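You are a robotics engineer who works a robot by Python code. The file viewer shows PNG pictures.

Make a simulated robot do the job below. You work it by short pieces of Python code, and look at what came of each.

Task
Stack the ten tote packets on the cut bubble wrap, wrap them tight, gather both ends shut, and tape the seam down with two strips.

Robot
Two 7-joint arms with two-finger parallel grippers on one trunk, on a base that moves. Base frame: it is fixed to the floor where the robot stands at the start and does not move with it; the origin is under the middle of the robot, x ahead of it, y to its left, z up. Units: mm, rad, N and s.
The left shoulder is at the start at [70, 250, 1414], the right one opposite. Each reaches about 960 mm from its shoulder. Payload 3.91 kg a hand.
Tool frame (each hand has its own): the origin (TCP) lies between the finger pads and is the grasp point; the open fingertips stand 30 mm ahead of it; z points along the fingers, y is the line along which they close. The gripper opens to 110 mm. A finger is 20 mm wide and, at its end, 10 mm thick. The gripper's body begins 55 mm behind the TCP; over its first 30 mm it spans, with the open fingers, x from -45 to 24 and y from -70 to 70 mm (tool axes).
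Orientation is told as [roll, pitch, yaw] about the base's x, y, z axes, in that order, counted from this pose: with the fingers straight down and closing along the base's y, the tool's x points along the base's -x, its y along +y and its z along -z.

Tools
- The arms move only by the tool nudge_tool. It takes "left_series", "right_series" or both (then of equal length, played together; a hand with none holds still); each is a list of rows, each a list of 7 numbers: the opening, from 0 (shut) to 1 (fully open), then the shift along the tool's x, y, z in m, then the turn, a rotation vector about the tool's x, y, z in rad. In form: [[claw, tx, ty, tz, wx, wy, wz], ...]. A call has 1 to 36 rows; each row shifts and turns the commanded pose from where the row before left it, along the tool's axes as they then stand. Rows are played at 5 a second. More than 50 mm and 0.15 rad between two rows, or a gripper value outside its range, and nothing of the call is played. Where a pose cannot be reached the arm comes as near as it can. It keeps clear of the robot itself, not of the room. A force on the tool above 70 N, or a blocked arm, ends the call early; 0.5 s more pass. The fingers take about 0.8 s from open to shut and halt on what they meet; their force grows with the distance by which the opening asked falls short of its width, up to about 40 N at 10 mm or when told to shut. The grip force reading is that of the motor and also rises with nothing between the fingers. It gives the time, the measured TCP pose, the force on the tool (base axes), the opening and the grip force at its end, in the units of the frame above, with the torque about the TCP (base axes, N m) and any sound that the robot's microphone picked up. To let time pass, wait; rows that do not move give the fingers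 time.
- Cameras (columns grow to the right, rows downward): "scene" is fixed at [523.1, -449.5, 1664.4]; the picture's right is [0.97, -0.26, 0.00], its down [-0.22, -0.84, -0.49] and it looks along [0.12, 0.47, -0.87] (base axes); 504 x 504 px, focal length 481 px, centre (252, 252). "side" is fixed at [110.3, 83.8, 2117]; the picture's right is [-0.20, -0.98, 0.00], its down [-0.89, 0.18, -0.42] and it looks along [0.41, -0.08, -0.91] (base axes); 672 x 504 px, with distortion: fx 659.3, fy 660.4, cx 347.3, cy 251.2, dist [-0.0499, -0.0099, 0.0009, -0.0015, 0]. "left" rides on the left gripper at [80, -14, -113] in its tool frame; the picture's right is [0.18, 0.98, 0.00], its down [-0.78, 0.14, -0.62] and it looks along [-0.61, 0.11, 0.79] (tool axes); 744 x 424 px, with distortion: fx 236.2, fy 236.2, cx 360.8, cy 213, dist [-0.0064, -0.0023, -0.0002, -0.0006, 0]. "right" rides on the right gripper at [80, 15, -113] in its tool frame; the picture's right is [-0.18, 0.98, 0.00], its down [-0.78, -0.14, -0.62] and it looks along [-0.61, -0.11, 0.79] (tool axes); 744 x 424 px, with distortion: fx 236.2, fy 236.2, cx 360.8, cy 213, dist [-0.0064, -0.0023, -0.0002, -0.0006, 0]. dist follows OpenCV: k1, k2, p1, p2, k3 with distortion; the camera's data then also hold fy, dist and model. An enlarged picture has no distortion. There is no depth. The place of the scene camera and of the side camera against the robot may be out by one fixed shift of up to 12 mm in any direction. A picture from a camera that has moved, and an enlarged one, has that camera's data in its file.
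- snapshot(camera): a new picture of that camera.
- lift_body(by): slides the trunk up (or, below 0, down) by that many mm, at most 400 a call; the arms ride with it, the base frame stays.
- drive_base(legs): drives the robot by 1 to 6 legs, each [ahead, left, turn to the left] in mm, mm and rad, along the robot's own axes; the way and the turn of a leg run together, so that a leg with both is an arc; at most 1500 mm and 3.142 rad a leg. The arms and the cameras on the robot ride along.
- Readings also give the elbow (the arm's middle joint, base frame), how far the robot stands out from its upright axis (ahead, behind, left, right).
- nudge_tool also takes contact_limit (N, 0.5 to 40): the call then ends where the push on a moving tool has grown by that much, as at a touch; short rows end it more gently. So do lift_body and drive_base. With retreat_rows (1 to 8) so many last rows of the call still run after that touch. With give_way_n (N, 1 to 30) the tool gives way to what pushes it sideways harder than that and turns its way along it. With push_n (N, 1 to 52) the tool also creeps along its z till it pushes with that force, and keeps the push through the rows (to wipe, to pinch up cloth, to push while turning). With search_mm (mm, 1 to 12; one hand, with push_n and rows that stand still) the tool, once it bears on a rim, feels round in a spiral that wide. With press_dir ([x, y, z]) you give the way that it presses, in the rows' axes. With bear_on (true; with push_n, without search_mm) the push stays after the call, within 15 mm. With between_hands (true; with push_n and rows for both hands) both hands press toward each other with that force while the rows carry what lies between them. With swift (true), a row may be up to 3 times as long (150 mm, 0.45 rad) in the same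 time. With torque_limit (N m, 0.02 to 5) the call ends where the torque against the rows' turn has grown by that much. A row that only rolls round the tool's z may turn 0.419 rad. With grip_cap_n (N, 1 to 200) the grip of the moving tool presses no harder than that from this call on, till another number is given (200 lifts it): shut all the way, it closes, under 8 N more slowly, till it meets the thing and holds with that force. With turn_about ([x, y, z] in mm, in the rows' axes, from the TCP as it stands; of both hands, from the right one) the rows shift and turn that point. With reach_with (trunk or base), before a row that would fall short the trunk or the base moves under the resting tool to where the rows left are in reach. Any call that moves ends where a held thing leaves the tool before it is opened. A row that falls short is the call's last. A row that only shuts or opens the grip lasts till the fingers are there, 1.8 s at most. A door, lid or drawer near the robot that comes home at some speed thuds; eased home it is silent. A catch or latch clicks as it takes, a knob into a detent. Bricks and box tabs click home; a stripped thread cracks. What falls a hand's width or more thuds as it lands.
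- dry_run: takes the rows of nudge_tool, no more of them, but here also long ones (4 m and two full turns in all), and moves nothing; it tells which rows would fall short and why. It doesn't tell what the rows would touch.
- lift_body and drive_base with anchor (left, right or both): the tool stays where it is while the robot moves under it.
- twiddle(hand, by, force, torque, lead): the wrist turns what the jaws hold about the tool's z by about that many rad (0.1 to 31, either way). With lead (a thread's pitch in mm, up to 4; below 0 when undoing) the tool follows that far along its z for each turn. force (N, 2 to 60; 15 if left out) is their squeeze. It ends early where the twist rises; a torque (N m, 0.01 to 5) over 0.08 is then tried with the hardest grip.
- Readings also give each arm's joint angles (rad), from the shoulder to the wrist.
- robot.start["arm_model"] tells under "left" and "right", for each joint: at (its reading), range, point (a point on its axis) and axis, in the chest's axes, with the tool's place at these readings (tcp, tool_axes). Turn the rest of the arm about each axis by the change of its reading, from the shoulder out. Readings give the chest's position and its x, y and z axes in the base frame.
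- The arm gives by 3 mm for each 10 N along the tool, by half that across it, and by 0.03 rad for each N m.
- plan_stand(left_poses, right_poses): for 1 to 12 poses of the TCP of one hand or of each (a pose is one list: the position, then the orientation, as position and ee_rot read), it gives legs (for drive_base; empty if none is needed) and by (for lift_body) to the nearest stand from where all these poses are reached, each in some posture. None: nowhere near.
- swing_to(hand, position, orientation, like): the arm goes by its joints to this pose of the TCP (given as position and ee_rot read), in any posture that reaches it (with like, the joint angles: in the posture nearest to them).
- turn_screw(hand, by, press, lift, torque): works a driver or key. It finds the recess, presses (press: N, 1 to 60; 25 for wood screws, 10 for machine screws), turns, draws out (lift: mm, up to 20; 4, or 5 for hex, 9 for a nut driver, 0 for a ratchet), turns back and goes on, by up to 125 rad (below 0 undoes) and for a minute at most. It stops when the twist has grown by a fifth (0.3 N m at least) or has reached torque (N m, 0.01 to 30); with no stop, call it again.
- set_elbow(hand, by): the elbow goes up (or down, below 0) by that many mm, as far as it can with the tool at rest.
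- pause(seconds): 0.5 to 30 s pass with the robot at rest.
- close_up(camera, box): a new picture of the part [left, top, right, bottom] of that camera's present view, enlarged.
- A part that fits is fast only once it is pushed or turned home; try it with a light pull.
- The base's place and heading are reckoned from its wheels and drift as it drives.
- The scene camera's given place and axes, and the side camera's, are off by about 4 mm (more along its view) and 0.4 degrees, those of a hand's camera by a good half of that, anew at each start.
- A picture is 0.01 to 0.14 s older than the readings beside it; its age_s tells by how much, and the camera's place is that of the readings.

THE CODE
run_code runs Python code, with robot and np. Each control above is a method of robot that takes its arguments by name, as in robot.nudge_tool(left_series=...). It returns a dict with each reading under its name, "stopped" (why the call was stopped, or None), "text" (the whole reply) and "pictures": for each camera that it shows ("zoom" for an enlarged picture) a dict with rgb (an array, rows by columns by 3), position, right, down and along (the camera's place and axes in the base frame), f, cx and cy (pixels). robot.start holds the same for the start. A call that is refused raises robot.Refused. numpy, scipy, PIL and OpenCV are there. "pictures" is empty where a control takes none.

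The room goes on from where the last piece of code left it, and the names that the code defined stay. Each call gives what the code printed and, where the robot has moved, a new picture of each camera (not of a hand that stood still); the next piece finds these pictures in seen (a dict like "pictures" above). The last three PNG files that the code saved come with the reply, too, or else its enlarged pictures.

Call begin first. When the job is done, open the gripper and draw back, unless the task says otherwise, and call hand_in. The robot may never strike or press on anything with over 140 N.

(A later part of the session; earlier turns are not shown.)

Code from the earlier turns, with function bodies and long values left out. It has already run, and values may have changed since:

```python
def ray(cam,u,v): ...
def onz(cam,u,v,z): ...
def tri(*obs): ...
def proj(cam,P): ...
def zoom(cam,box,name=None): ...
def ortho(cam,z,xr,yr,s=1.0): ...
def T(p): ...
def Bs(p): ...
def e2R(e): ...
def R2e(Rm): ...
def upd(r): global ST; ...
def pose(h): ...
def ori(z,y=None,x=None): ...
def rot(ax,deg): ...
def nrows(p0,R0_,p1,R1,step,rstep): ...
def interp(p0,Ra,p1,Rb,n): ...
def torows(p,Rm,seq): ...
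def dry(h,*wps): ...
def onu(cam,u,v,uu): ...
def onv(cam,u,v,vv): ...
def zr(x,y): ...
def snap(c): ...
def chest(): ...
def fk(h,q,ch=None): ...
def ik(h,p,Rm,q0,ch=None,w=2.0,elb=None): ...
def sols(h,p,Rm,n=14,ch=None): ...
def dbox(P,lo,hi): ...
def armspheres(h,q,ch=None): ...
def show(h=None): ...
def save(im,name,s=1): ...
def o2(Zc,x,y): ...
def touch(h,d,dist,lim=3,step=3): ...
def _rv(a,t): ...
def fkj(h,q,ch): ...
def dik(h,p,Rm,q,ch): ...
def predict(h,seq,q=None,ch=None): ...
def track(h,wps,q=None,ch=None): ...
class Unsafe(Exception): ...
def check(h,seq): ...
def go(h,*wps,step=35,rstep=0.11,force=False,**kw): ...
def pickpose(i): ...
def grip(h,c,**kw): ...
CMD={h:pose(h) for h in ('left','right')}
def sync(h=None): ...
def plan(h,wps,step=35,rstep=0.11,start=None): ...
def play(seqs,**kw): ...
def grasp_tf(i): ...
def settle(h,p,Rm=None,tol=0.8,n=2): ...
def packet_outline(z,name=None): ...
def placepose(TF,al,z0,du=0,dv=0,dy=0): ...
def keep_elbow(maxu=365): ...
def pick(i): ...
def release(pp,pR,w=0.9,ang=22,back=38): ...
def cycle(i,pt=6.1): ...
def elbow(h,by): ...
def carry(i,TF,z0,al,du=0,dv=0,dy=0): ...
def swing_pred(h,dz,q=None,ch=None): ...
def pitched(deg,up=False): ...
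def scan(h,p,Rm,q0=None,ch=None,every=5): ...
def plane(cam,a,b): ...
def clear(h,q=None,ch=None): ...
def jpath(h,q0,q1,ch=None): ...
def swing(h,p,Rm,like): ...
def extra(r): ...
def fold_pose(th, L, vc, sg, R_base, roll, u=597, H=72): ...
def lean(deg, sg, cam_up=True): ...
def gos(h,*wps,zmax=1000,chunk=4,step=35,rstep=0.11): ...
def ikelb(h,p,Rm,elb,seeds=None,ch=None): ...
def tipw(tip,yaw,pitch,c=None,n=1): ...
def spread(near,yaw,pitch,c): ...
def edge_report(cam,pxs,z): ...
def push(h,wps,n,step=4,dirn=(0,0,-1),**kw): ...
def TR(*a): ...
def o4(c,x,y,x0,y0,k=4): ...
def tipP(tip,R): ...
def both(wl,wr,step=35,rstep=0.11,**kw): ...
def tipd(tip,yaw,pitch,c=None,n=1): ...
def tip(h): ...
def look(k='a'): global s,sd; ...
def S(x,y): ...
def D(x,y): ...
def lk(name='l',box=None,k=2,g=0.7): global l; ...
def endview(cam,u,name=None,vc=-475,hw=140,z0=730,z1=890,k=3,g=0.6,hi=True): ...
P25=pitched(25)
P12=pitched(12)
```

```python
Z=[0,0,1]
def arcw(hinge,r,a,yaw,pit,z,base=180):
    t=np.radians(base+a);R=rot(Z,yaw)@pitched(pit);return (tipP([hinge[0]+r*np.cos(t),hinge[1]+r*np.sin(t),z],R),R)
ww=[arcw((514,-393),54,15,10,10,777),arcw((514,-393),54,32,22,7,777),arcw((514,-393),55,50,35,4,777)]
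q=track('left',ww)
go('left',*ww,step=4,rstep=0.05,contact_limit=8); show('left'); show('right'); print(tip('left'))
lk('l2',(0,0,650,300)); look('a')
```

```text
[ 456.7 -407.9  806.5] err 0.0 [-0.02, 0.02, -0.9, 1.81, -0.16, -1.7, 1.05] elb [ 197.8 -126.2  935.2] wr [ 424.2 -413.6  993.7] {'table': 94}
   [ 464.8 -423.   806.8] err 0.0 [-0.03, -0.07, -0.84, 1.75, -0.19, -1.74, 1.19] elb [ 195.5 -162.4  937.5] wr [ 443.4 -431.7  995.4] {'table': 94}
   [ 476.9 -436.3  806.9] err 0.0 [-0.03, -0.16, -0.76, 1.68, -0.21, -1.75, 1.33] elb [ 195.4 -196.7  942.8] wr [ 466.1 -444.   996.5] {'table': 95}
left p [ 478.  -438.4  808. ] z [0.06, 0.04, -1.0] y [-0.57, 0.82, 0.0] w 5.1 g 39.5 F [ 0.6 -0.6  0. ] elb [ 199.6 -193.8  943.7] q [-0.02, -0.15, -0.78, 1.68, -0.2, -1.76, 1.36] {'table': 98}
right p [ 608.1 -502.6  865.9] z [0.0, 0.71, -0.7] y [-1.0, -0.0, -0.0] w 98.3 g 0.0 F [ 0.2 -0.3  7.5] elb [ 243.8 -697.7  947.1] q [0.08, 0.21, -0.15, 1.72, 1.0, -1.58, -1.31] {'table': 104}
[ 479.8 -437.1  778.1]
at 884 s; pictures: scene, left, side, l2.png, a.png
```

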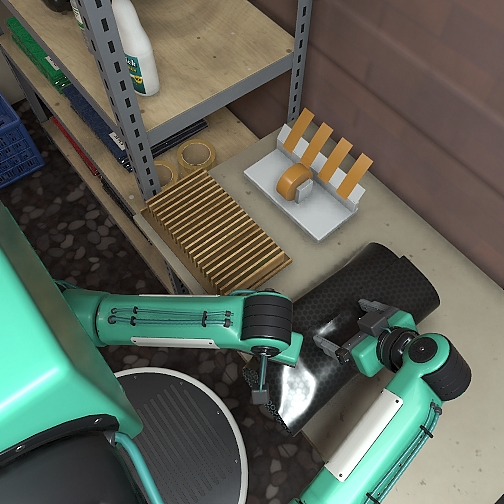

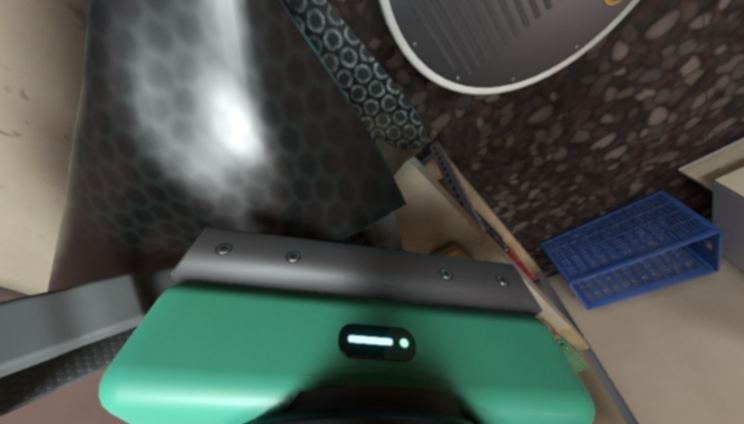

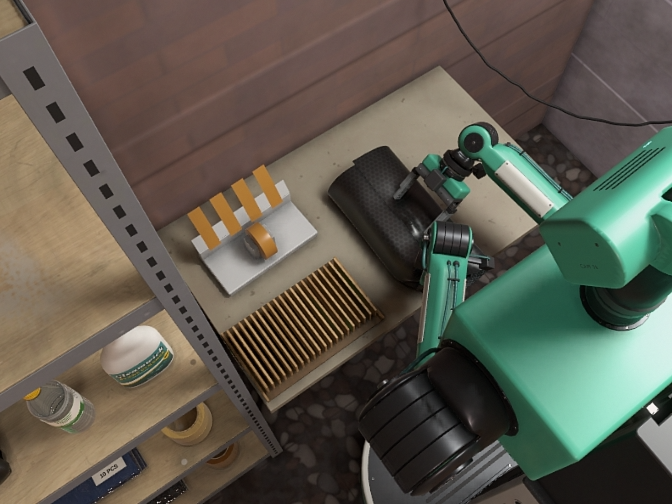

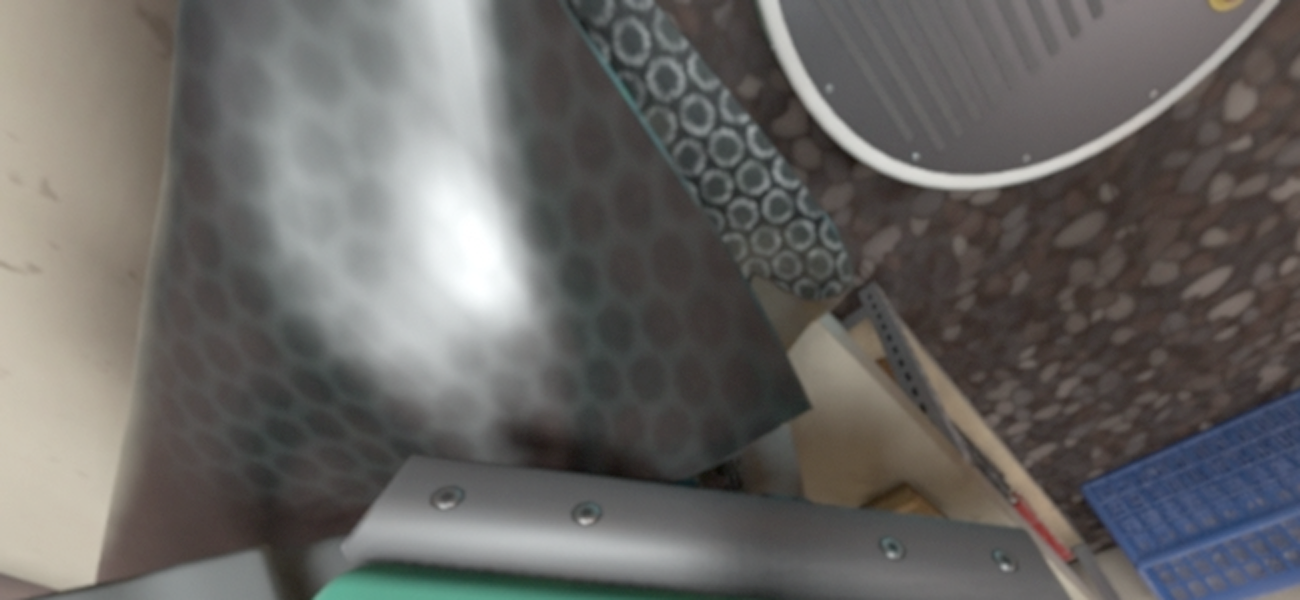

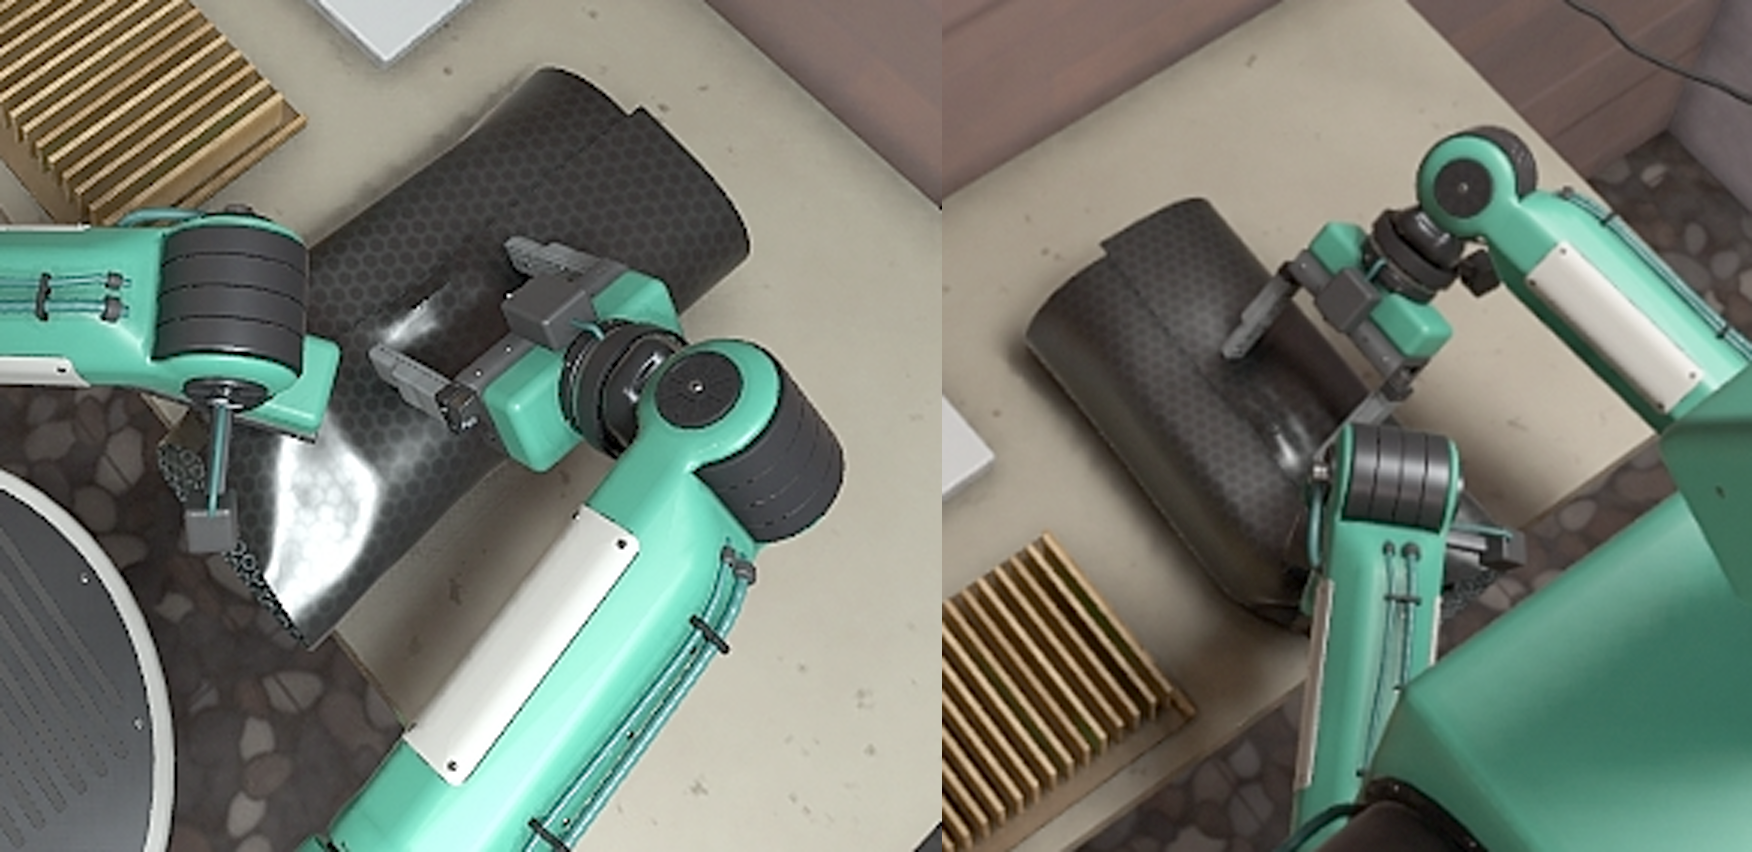

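```python
grip('left',0.14)
p,R=CMD['left']
go('left',(p+[-3,3,30],),(p+[-10,8,85],),step=10); show('left')
def nearview(u=460):
    gos('left',([385,-462,895],pitched(45),1.0),([378,-465,850],pitched(52),1.0),zmax=990)
    look('a'); endview('left',u,'e')
nearview()
```

```text
left p [ 466.5 -428.4  892.8] z [0.06, 0.04, -1.0] y [-0.57, 0.82, 0.0] w 15.3 g 0.0 F [ 0.3 -0.1  1.7] elb [ 210.8 -193.7  941.8] q [0.01, -0.16, -0.81, 1.9, -0.19, -2.0, 1.35] {}
at 891 s; pictures: scene, left, side, a.png, e.png
```

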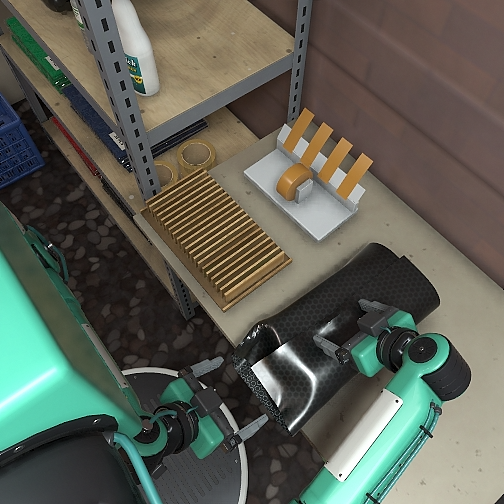

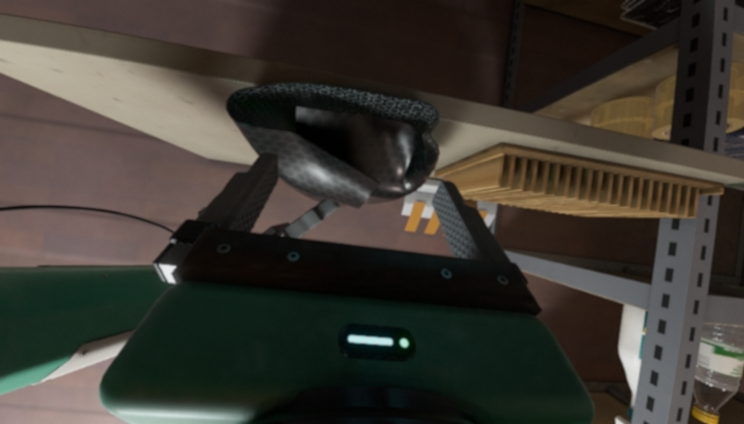

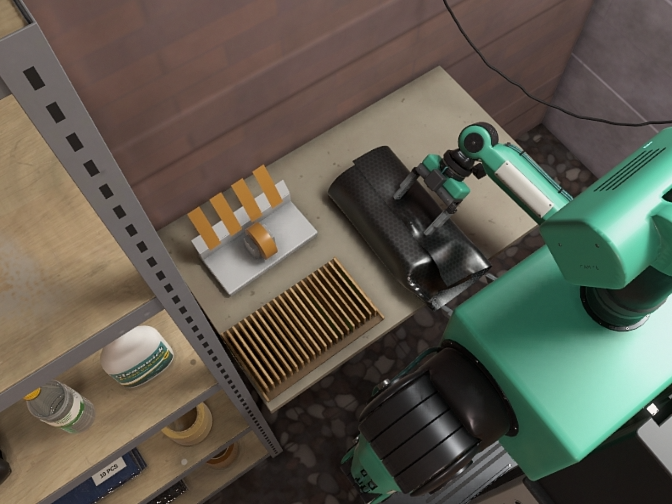

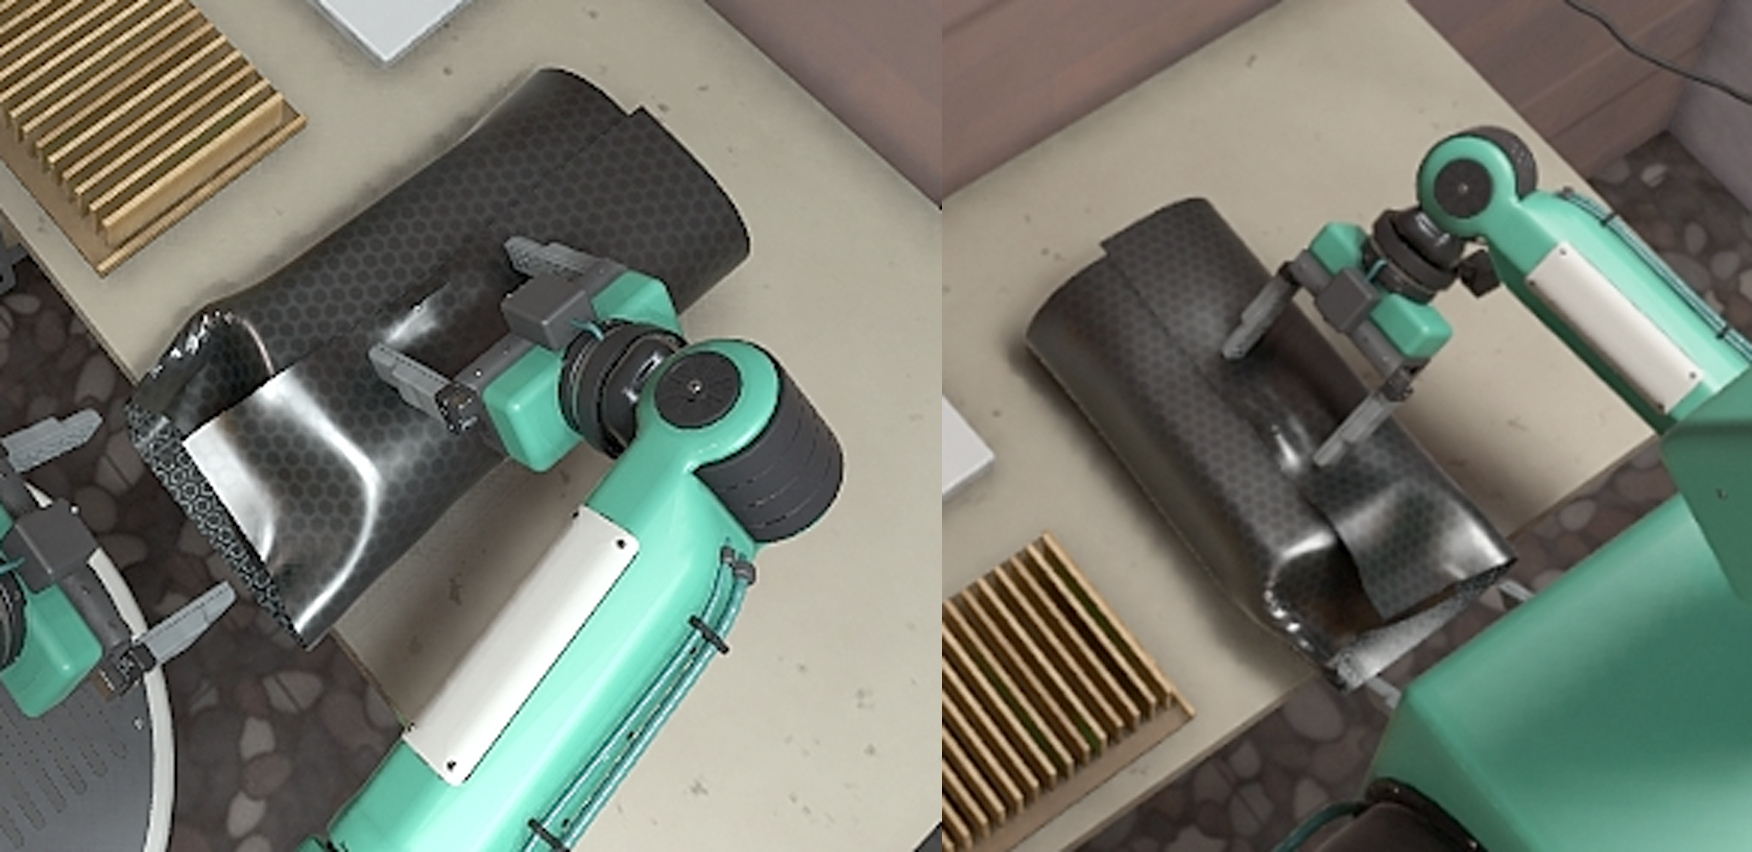

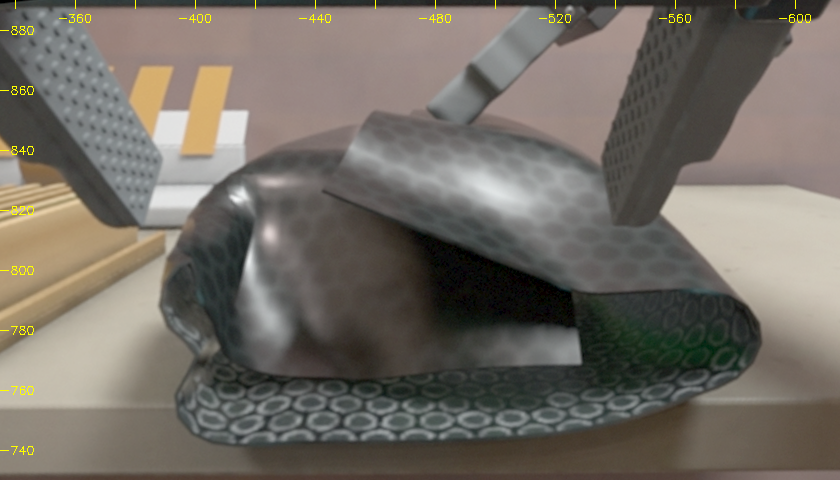

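```python
elbow('right',30); show('right'); print(tip('right'))
P15=pitched(15)
ww=[([400,-510,900],pitched(35),0.76),(tipP([456,-549,850],P15),P15),(tipP([460,-549,775],P15),)]
q=track('left',ww)
gos('left',*ww[:2],zmax=990); show('left')
go('left',ww[2],step=6,contact_limit=8); show('left')
lk('l1',(100,0,650,300))
```

```text
right p [ 608.5 -502.3  866.1] z [0.0, 0.71, -0.7] y [-1.0, 0.0, 0.0] w 98.3 g 0.1 F [0.5 0.6 7.4] elb [ 259.8 -772.6  974.3] q [0.14, 0.42, -0.38, 1.72, 1.18, -1.37, -1.19] {'table': 104}
[ 608.5 -481.   845. ]
   [ 400. -510.  900.] err 0.0 [0.08, -0.06, -1.37, 1.87, -0.54, -1.78, 1.22] elb [ 229.8 -163.3  940. ] wr [ 291.  -510.  1055.7] {}
   [ 448.2 -549.   879. ] err 0.0 [0.13, -0.22, -1.12, 1.66, -0.22, -1.8, 1.08] elb [ 252.9 -226.   954.7] wr [ 399.1 -549.  1062.5] {}
   [ 452.2 -549.   804. ] err 0.0 [0.12, -0.19, -1.12, 1.5, -0.21, -1.61, 1.11] elb [ 247.7 -214.6  951. ] wr [ 403.1 -549.   987.5] {'table': 91}
left p [ 448.9 -548.5  878.8] z [0.26, 0.0, -0.97] y [-0.0, 1.0, 0.0] w 83.9 g 0.1 F [-0.5  0.2  0.6] elb [ 390.6 -182.3  992.9] q [0.52, -0.12, -1.46, 1.66, 0.25, -1.8, 1.52] {}
left p [ 452.5 -549.1  803.4] z [0.26, 0.0, -0.97] y [-0.0, 1.0, 0.0] w 83.9 g 0.0 F [ 0.1 -0.   0.5] elb [ 374.1 -181.8  984.9] q [0.47, -0.1, -1.5, 1.5, 0.2, -1.62, 1.51] {'table': 93}
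at 901 s; pictures: scene, left, side, l1.png
```

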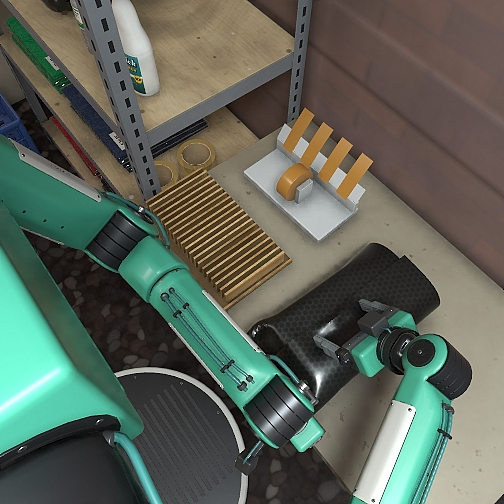

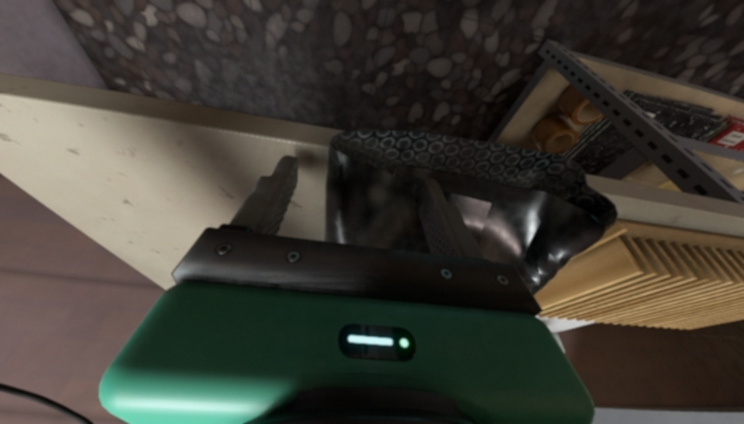

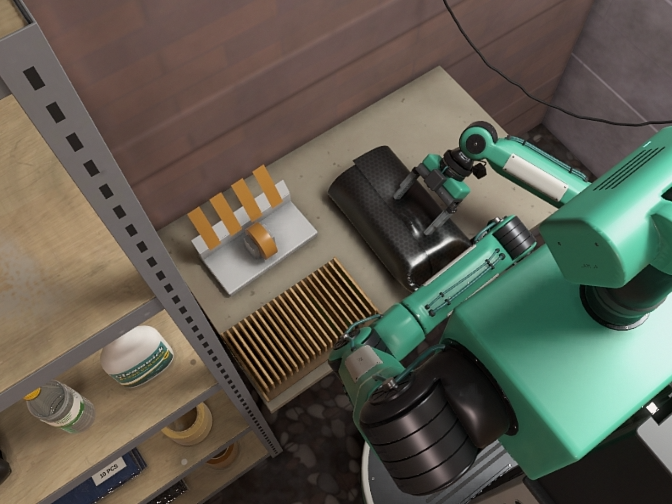

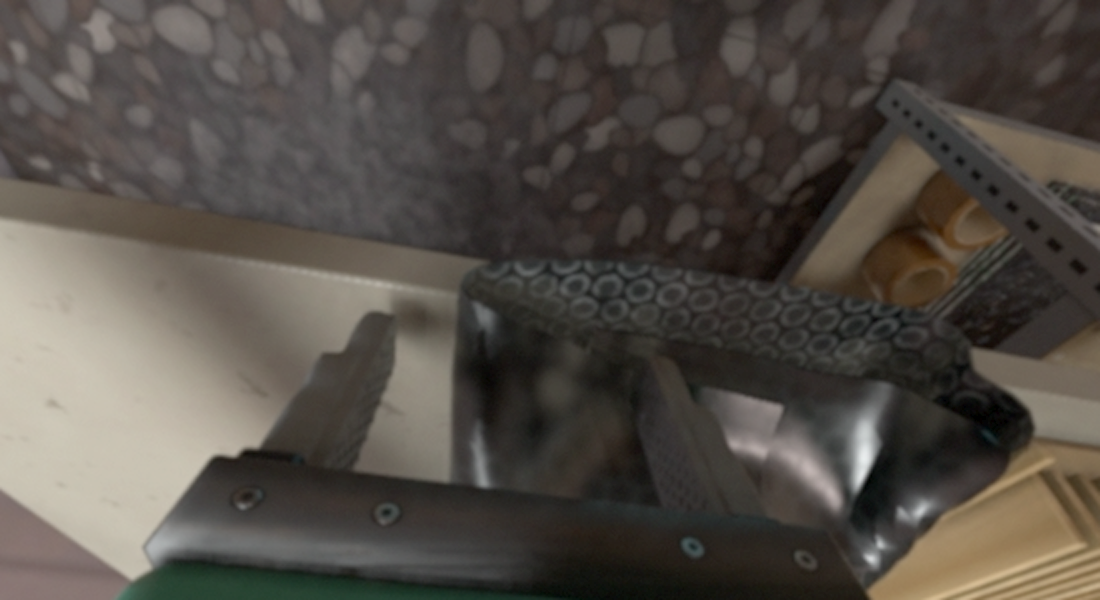

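```python
go('left',(tipP([468,-549,775],P15),),step=4)
grip('left',0.0); show('left')
lk('l1',(100,0,650,300))
ww=[arcw((514,-546),46,-15,-10,12,777),arcw((514,-546),47,-32,-22,9,777),arcw((514,-546),48,-50,-35,6,777)]
go('left',*ww,step=4,rstep=0.05,contact_limit=8); show('left'); show('right'); print(tip('left'))
lk('l2',(100,0,744,300)); look('a')
```

```text
left p [ 461.6 -550.4  805.7] z [0.26, -0.0, -0.96] y [0.0, 1.0, -0.0] w 5.6 g 39.7 F [ 0.5 -0.1  0. ] elb [ 376.4 -181.7  983.7] q [0.48, -0.1, -1.49, 1.5, 0.2, -1.61, 1.5] {'table': 92}
left p [ 481.1 -505.7  807.7] z [0.08, -0.06, -0.99] y [0.57, 0.82, -0.0] w 5.5 g 39.5 F [-0.6  0.2  1.4] elb [ 428.6 -122.1 1015. ] q [0.62, 0.04, -1.52, 1.57, 0.55, -1.51, 0.9] {'shelf': 83, 'table': 95}
right p [ 608.5 -502.4  866.1] z [0.0, 0.71, -0.7] y [-1.0, 0.0, -0.0] w 98.3 g 0.2 F [1.1 0.4 8. ] elb [ 263.2 -773.6  976.1] q [0.14, 0.42, -0.38, 1.73, 1.18, -1.37, -1.19] {'table': 102}
[ 483.5 -507.5  777.9]
at 907 s; pictures: scene, left, side, l1.png, l2.png, a.png
```

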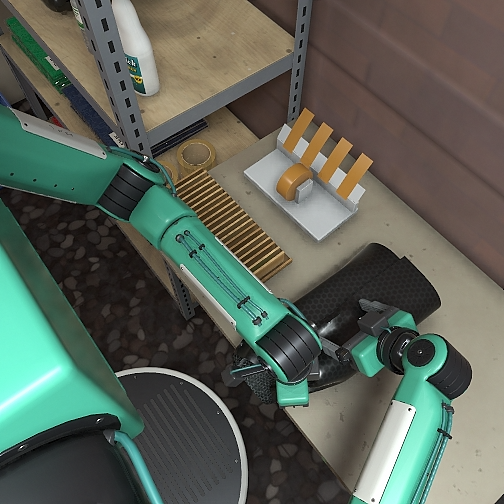

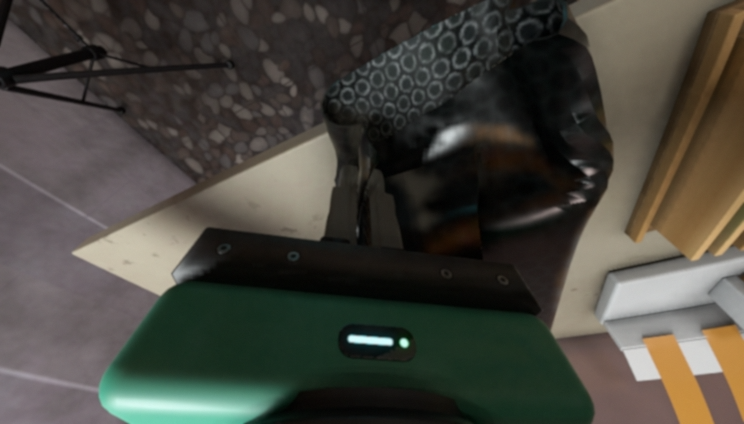

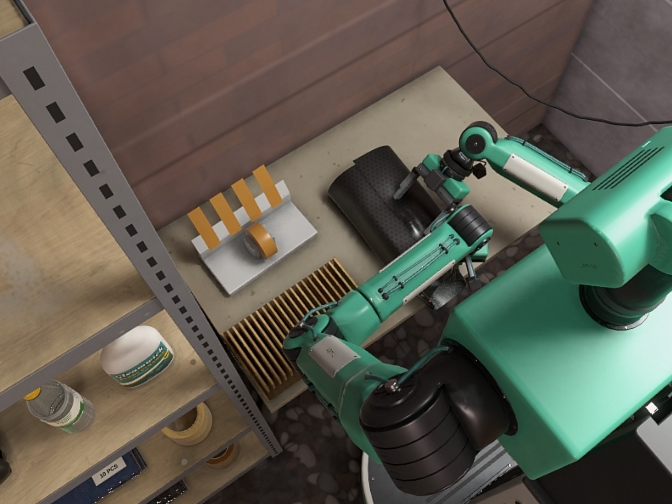

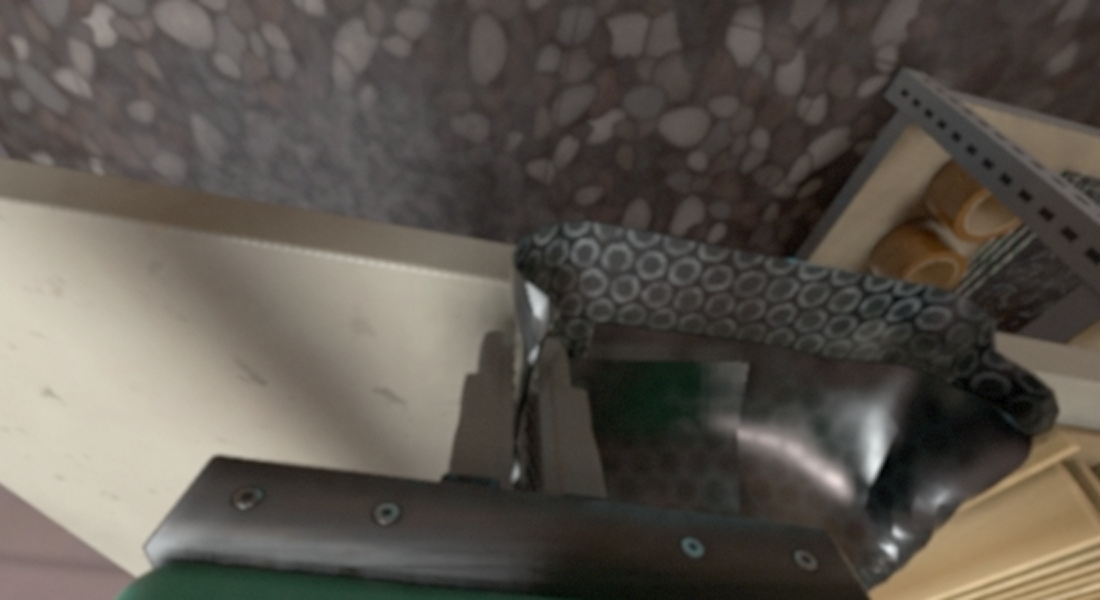

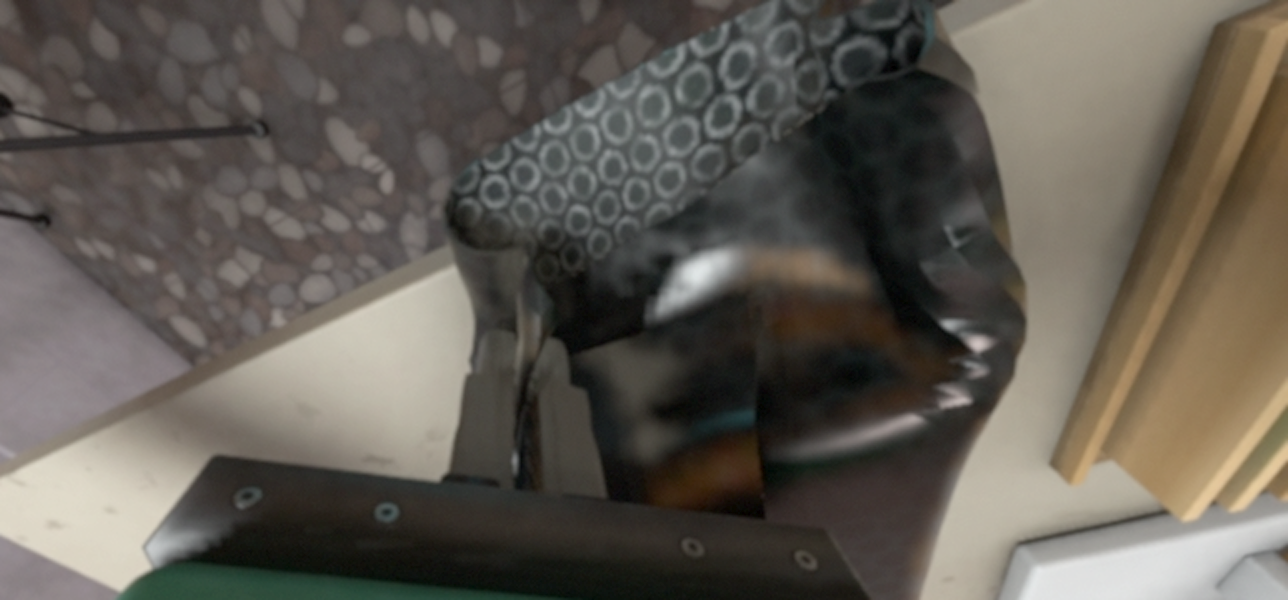

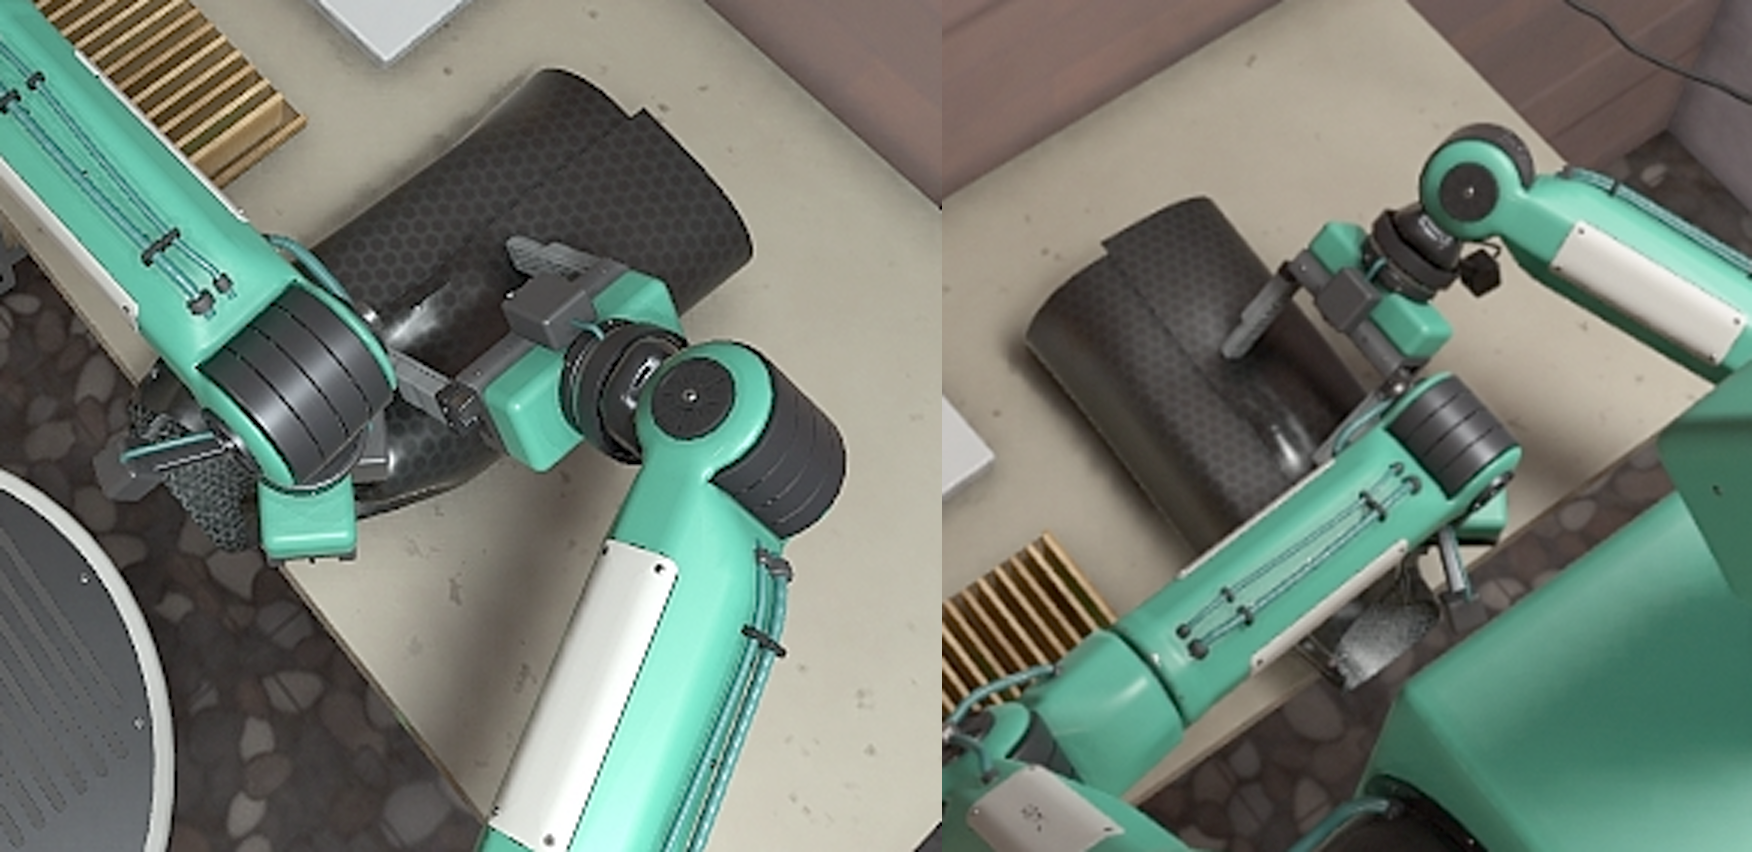

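```python
grip('left',0.14)
p,R=CMD['left']
go('left',(p+[-3,-1,30],),(p+[-14,-2,80],),step=10); show('left')
nearview(); show('left')
```

```text
left p [ 466.8 -508.2  887.3] z [0.08, -0.06, -0.99] y [0.58, 0.82, -0.01] w 15.2 g 0.1 F [-1.1  1.  -0.8] elb [ 445.9 -130.5 1023.4] q [0.67, 0.02, -1.47, 1.75, 0.6, -1.69, 0.97] {'shelf': 82}
left p [ 378.1 -464.8  850.1] z [0.79, 0.0, -0.62] y [-0.0, 1.0, 0.0] w 109.5 g 0.0 F [ 0.8  0.2 -0.5] elb [279.2 -94.9 946.6] q [0.22, 0.1, -1.7, 1.81, -0.7, -1.76, 1.58] {}
at 914 s; pictures: scene, left, side, a.png, e.png
```

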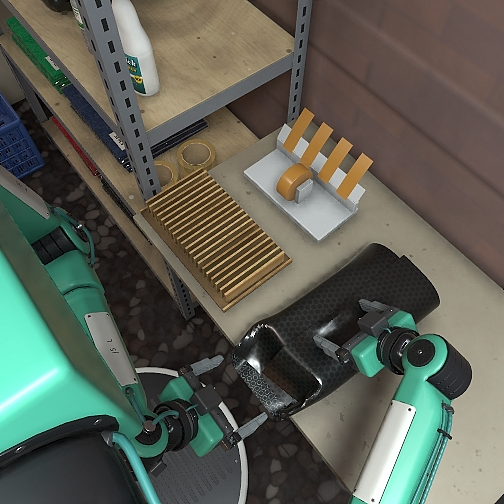

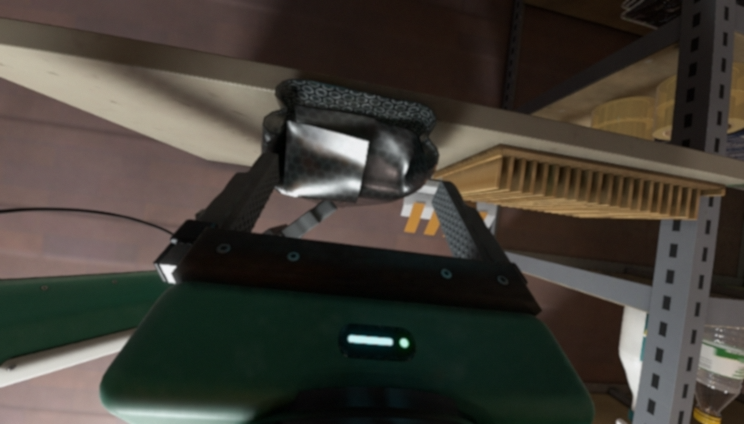

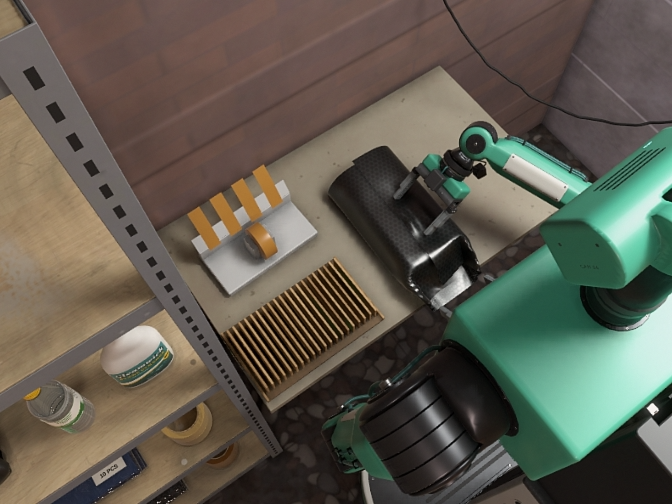

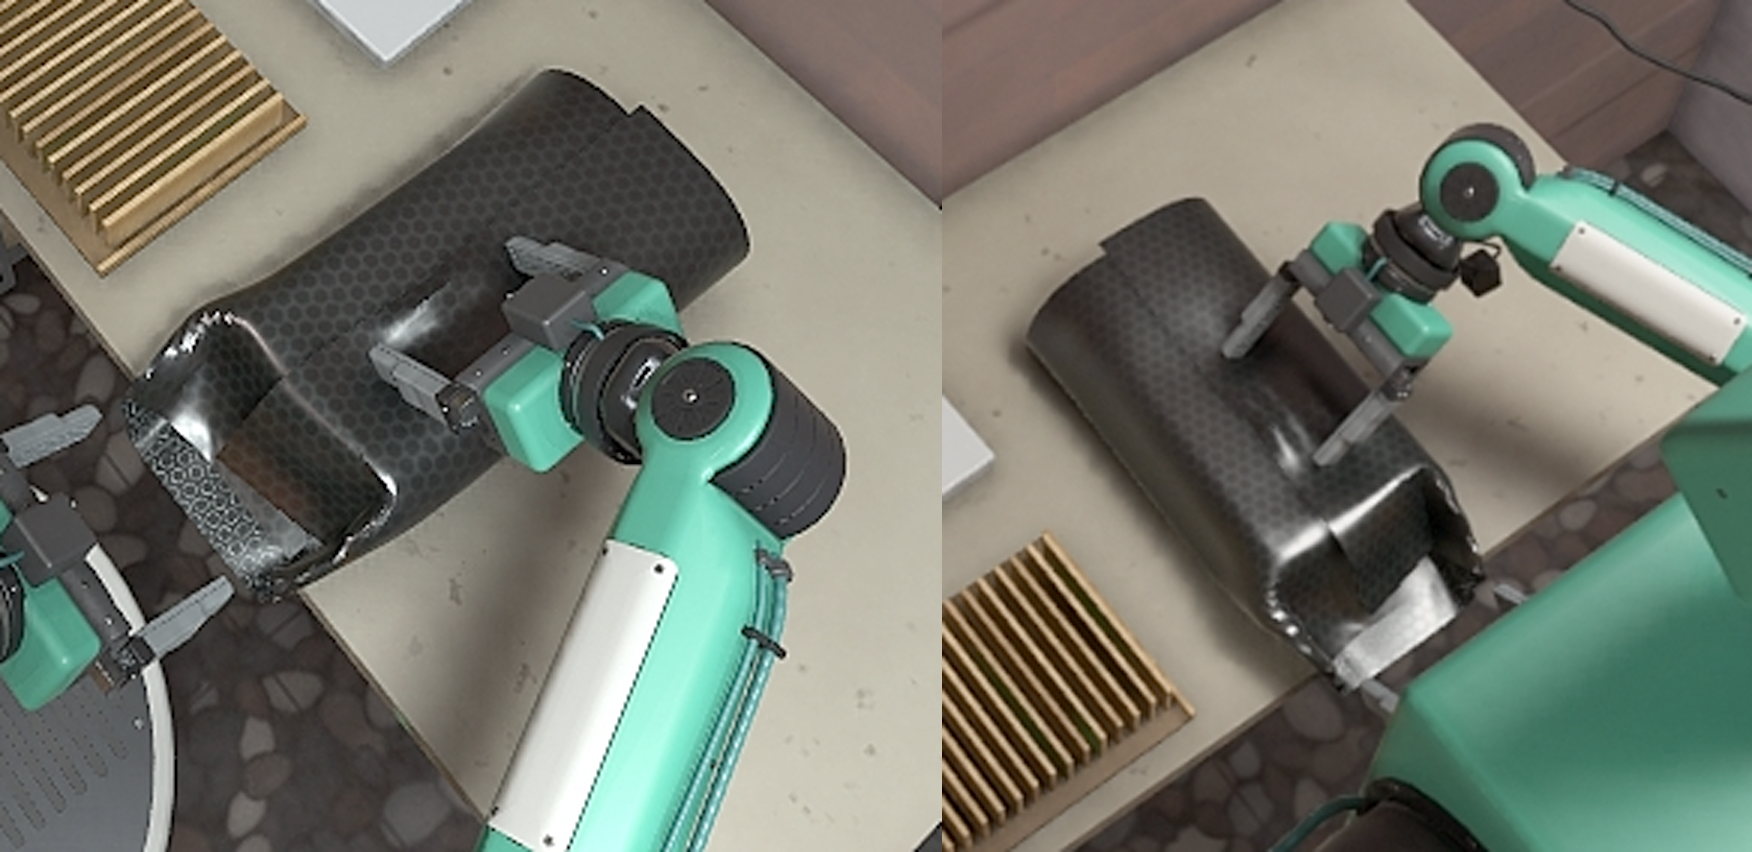

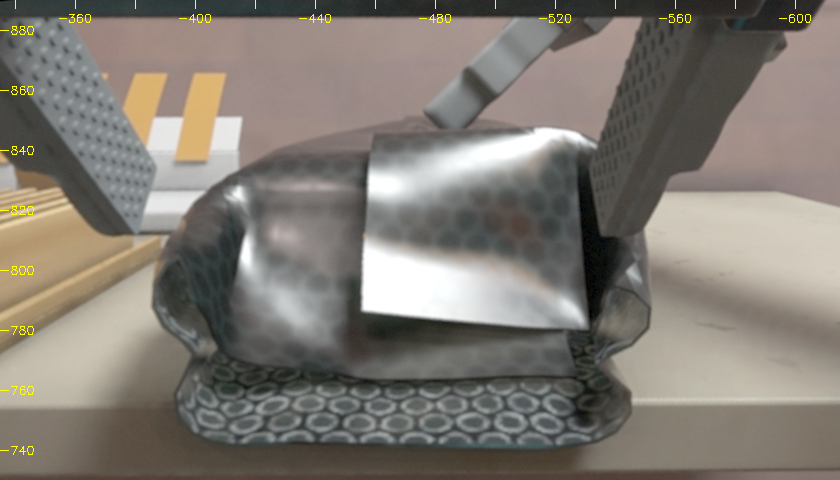

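```python
U=[1,0,0]
def tiltw(vleft,u,z,tilt,pit=10,base=None,op=110):
    # pose with the inner tip corner of the low finger at (u,vleft,z); tilt>0: left finger low, tilt<0: right finger low
    R=rot(U,-tilt)@(pitched(pit) if base is None else base)
    yv=R[:,1]*np.sign(R[1,1]); sg=1 if tilt>=0 else -1
    c=np.array([u,vleft,z])-sg*yv*op/2
    return (c-30*R[:,2],R,1.0)
a=tiltw(-378,466,772,22); print(a[0],np.round(a[1],2).tolist(), a[0]+30*a[1][:,2]-55*a[1][:,1])
ww=[([400,-430,900],pitched(30),1.0),tiltw(-378,462,830,22),tiltw(-378,464,773,22),tiltw(-444,470,773,22),tiltw(-440,470,772,0)]
q=track('left',ww)
```

```text
[ 460.8 -417.9  820. ] [[-0.98, 0.0, 0.17], [-0.07, 0.93, -0.37], [-0.16, -0.37, -0.91]] [ 466.  -480.   813.2]
   [ 400. -430.  900.] err 0.0 [0.24, 0.16, -1.44, 2.08, -0.28, -1.87, 1.36] elb [289.1 -78.  950. ] wr [ 305.  -430.1 1064.6] {}
   [ 456.8 -417.9  878. ] err 0.0 [0.23, 0.32, -1.11, 2.06, 0.33, -1.44, 1.24] elb [291.1 -13.3 963.3] wr [ 423.8 -347.9 1051.5] {}
   [ 458.8 -417.9  821. ] err 0.0 [0.2, 0.33, -1.13, 1.93, 0.3, -1.29, 1.21] elb [278.3  -9.6 961.3] wr [ 425.8 -347.9  994.5] {'table': 82}
   [ 464.8 -483.9  821. ] err 0.0 [0.23, 0.17, -1.16, 1.8, 0.26, -1.32, 1.24] elb [293.5 -72.8 951.7] wr [ 431.8 -413.9  994.5] {'table': 82}
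   [ 464.8 -495.   801.5] err 0.0 [0.32, -0.01, -1.26, 1.61, 0.14, -1.65, 1.27] elb [ 323.8 -141.9  958.4] wr [ 431.8 -495.1  988.7] {'table': 85}
at 914 s; pictures: none, as the robot has not moved
```

```python
gos('left',*ww[:2],zmax=990)
go('left',ww[2],step=8,contact_limit=6); show('left')
go('left',tiltw(-415,466,773,22),tiltw(-452,472,773,22),step=5,contact_limit=8); show('left')
lk('l1',(100,0,650,300))
go('left',tiltw(-450,472,772,0),step=5,rstep=0.05,contact_limit=6); show('left')
lk('l2',(100,0,650,300)); look('a')
```

```text
left p [ 457.1 -418.2  819.4] z [0.18, -0.37, -0.91] y [-0.0, 0.93, -0.37] w 109.5 g 0.1 F [0.  0.8 0.5] elb [277.4  -8.5 962.5] q [0.19, 0.32, -1.13, 1.93, 0.29, -1.3, 1.22] {'table': 83}
left p [ 467.  -490.9  822.5] z [0.17, -0.37, -0.91] y [-0.0, 0.93, -0.37] w 109.7 g 0.3 F [1.  0.4 0.9] elb [295.5 -81.6 954.1] q [0.24, 0.14, -1.17, 1.78, 0.25, -1.33, 1.24] {'table': 83}
left p [ 466.7 -507.   802.2] z [0.17, 0.01, -0.98] y [-0.0, 1.0, 0.0] w 109.7 g 0.3 F [0.5 0.6 0.7] elb [ 320.8 -153.5  963.5] q [0.32, -0.04, -1.26, 1.58, 0.12, -1.66, 1.27] {'table': 91}
at 927 s; pictures: scene, left, side, l1.png, l2.png, a.png
```

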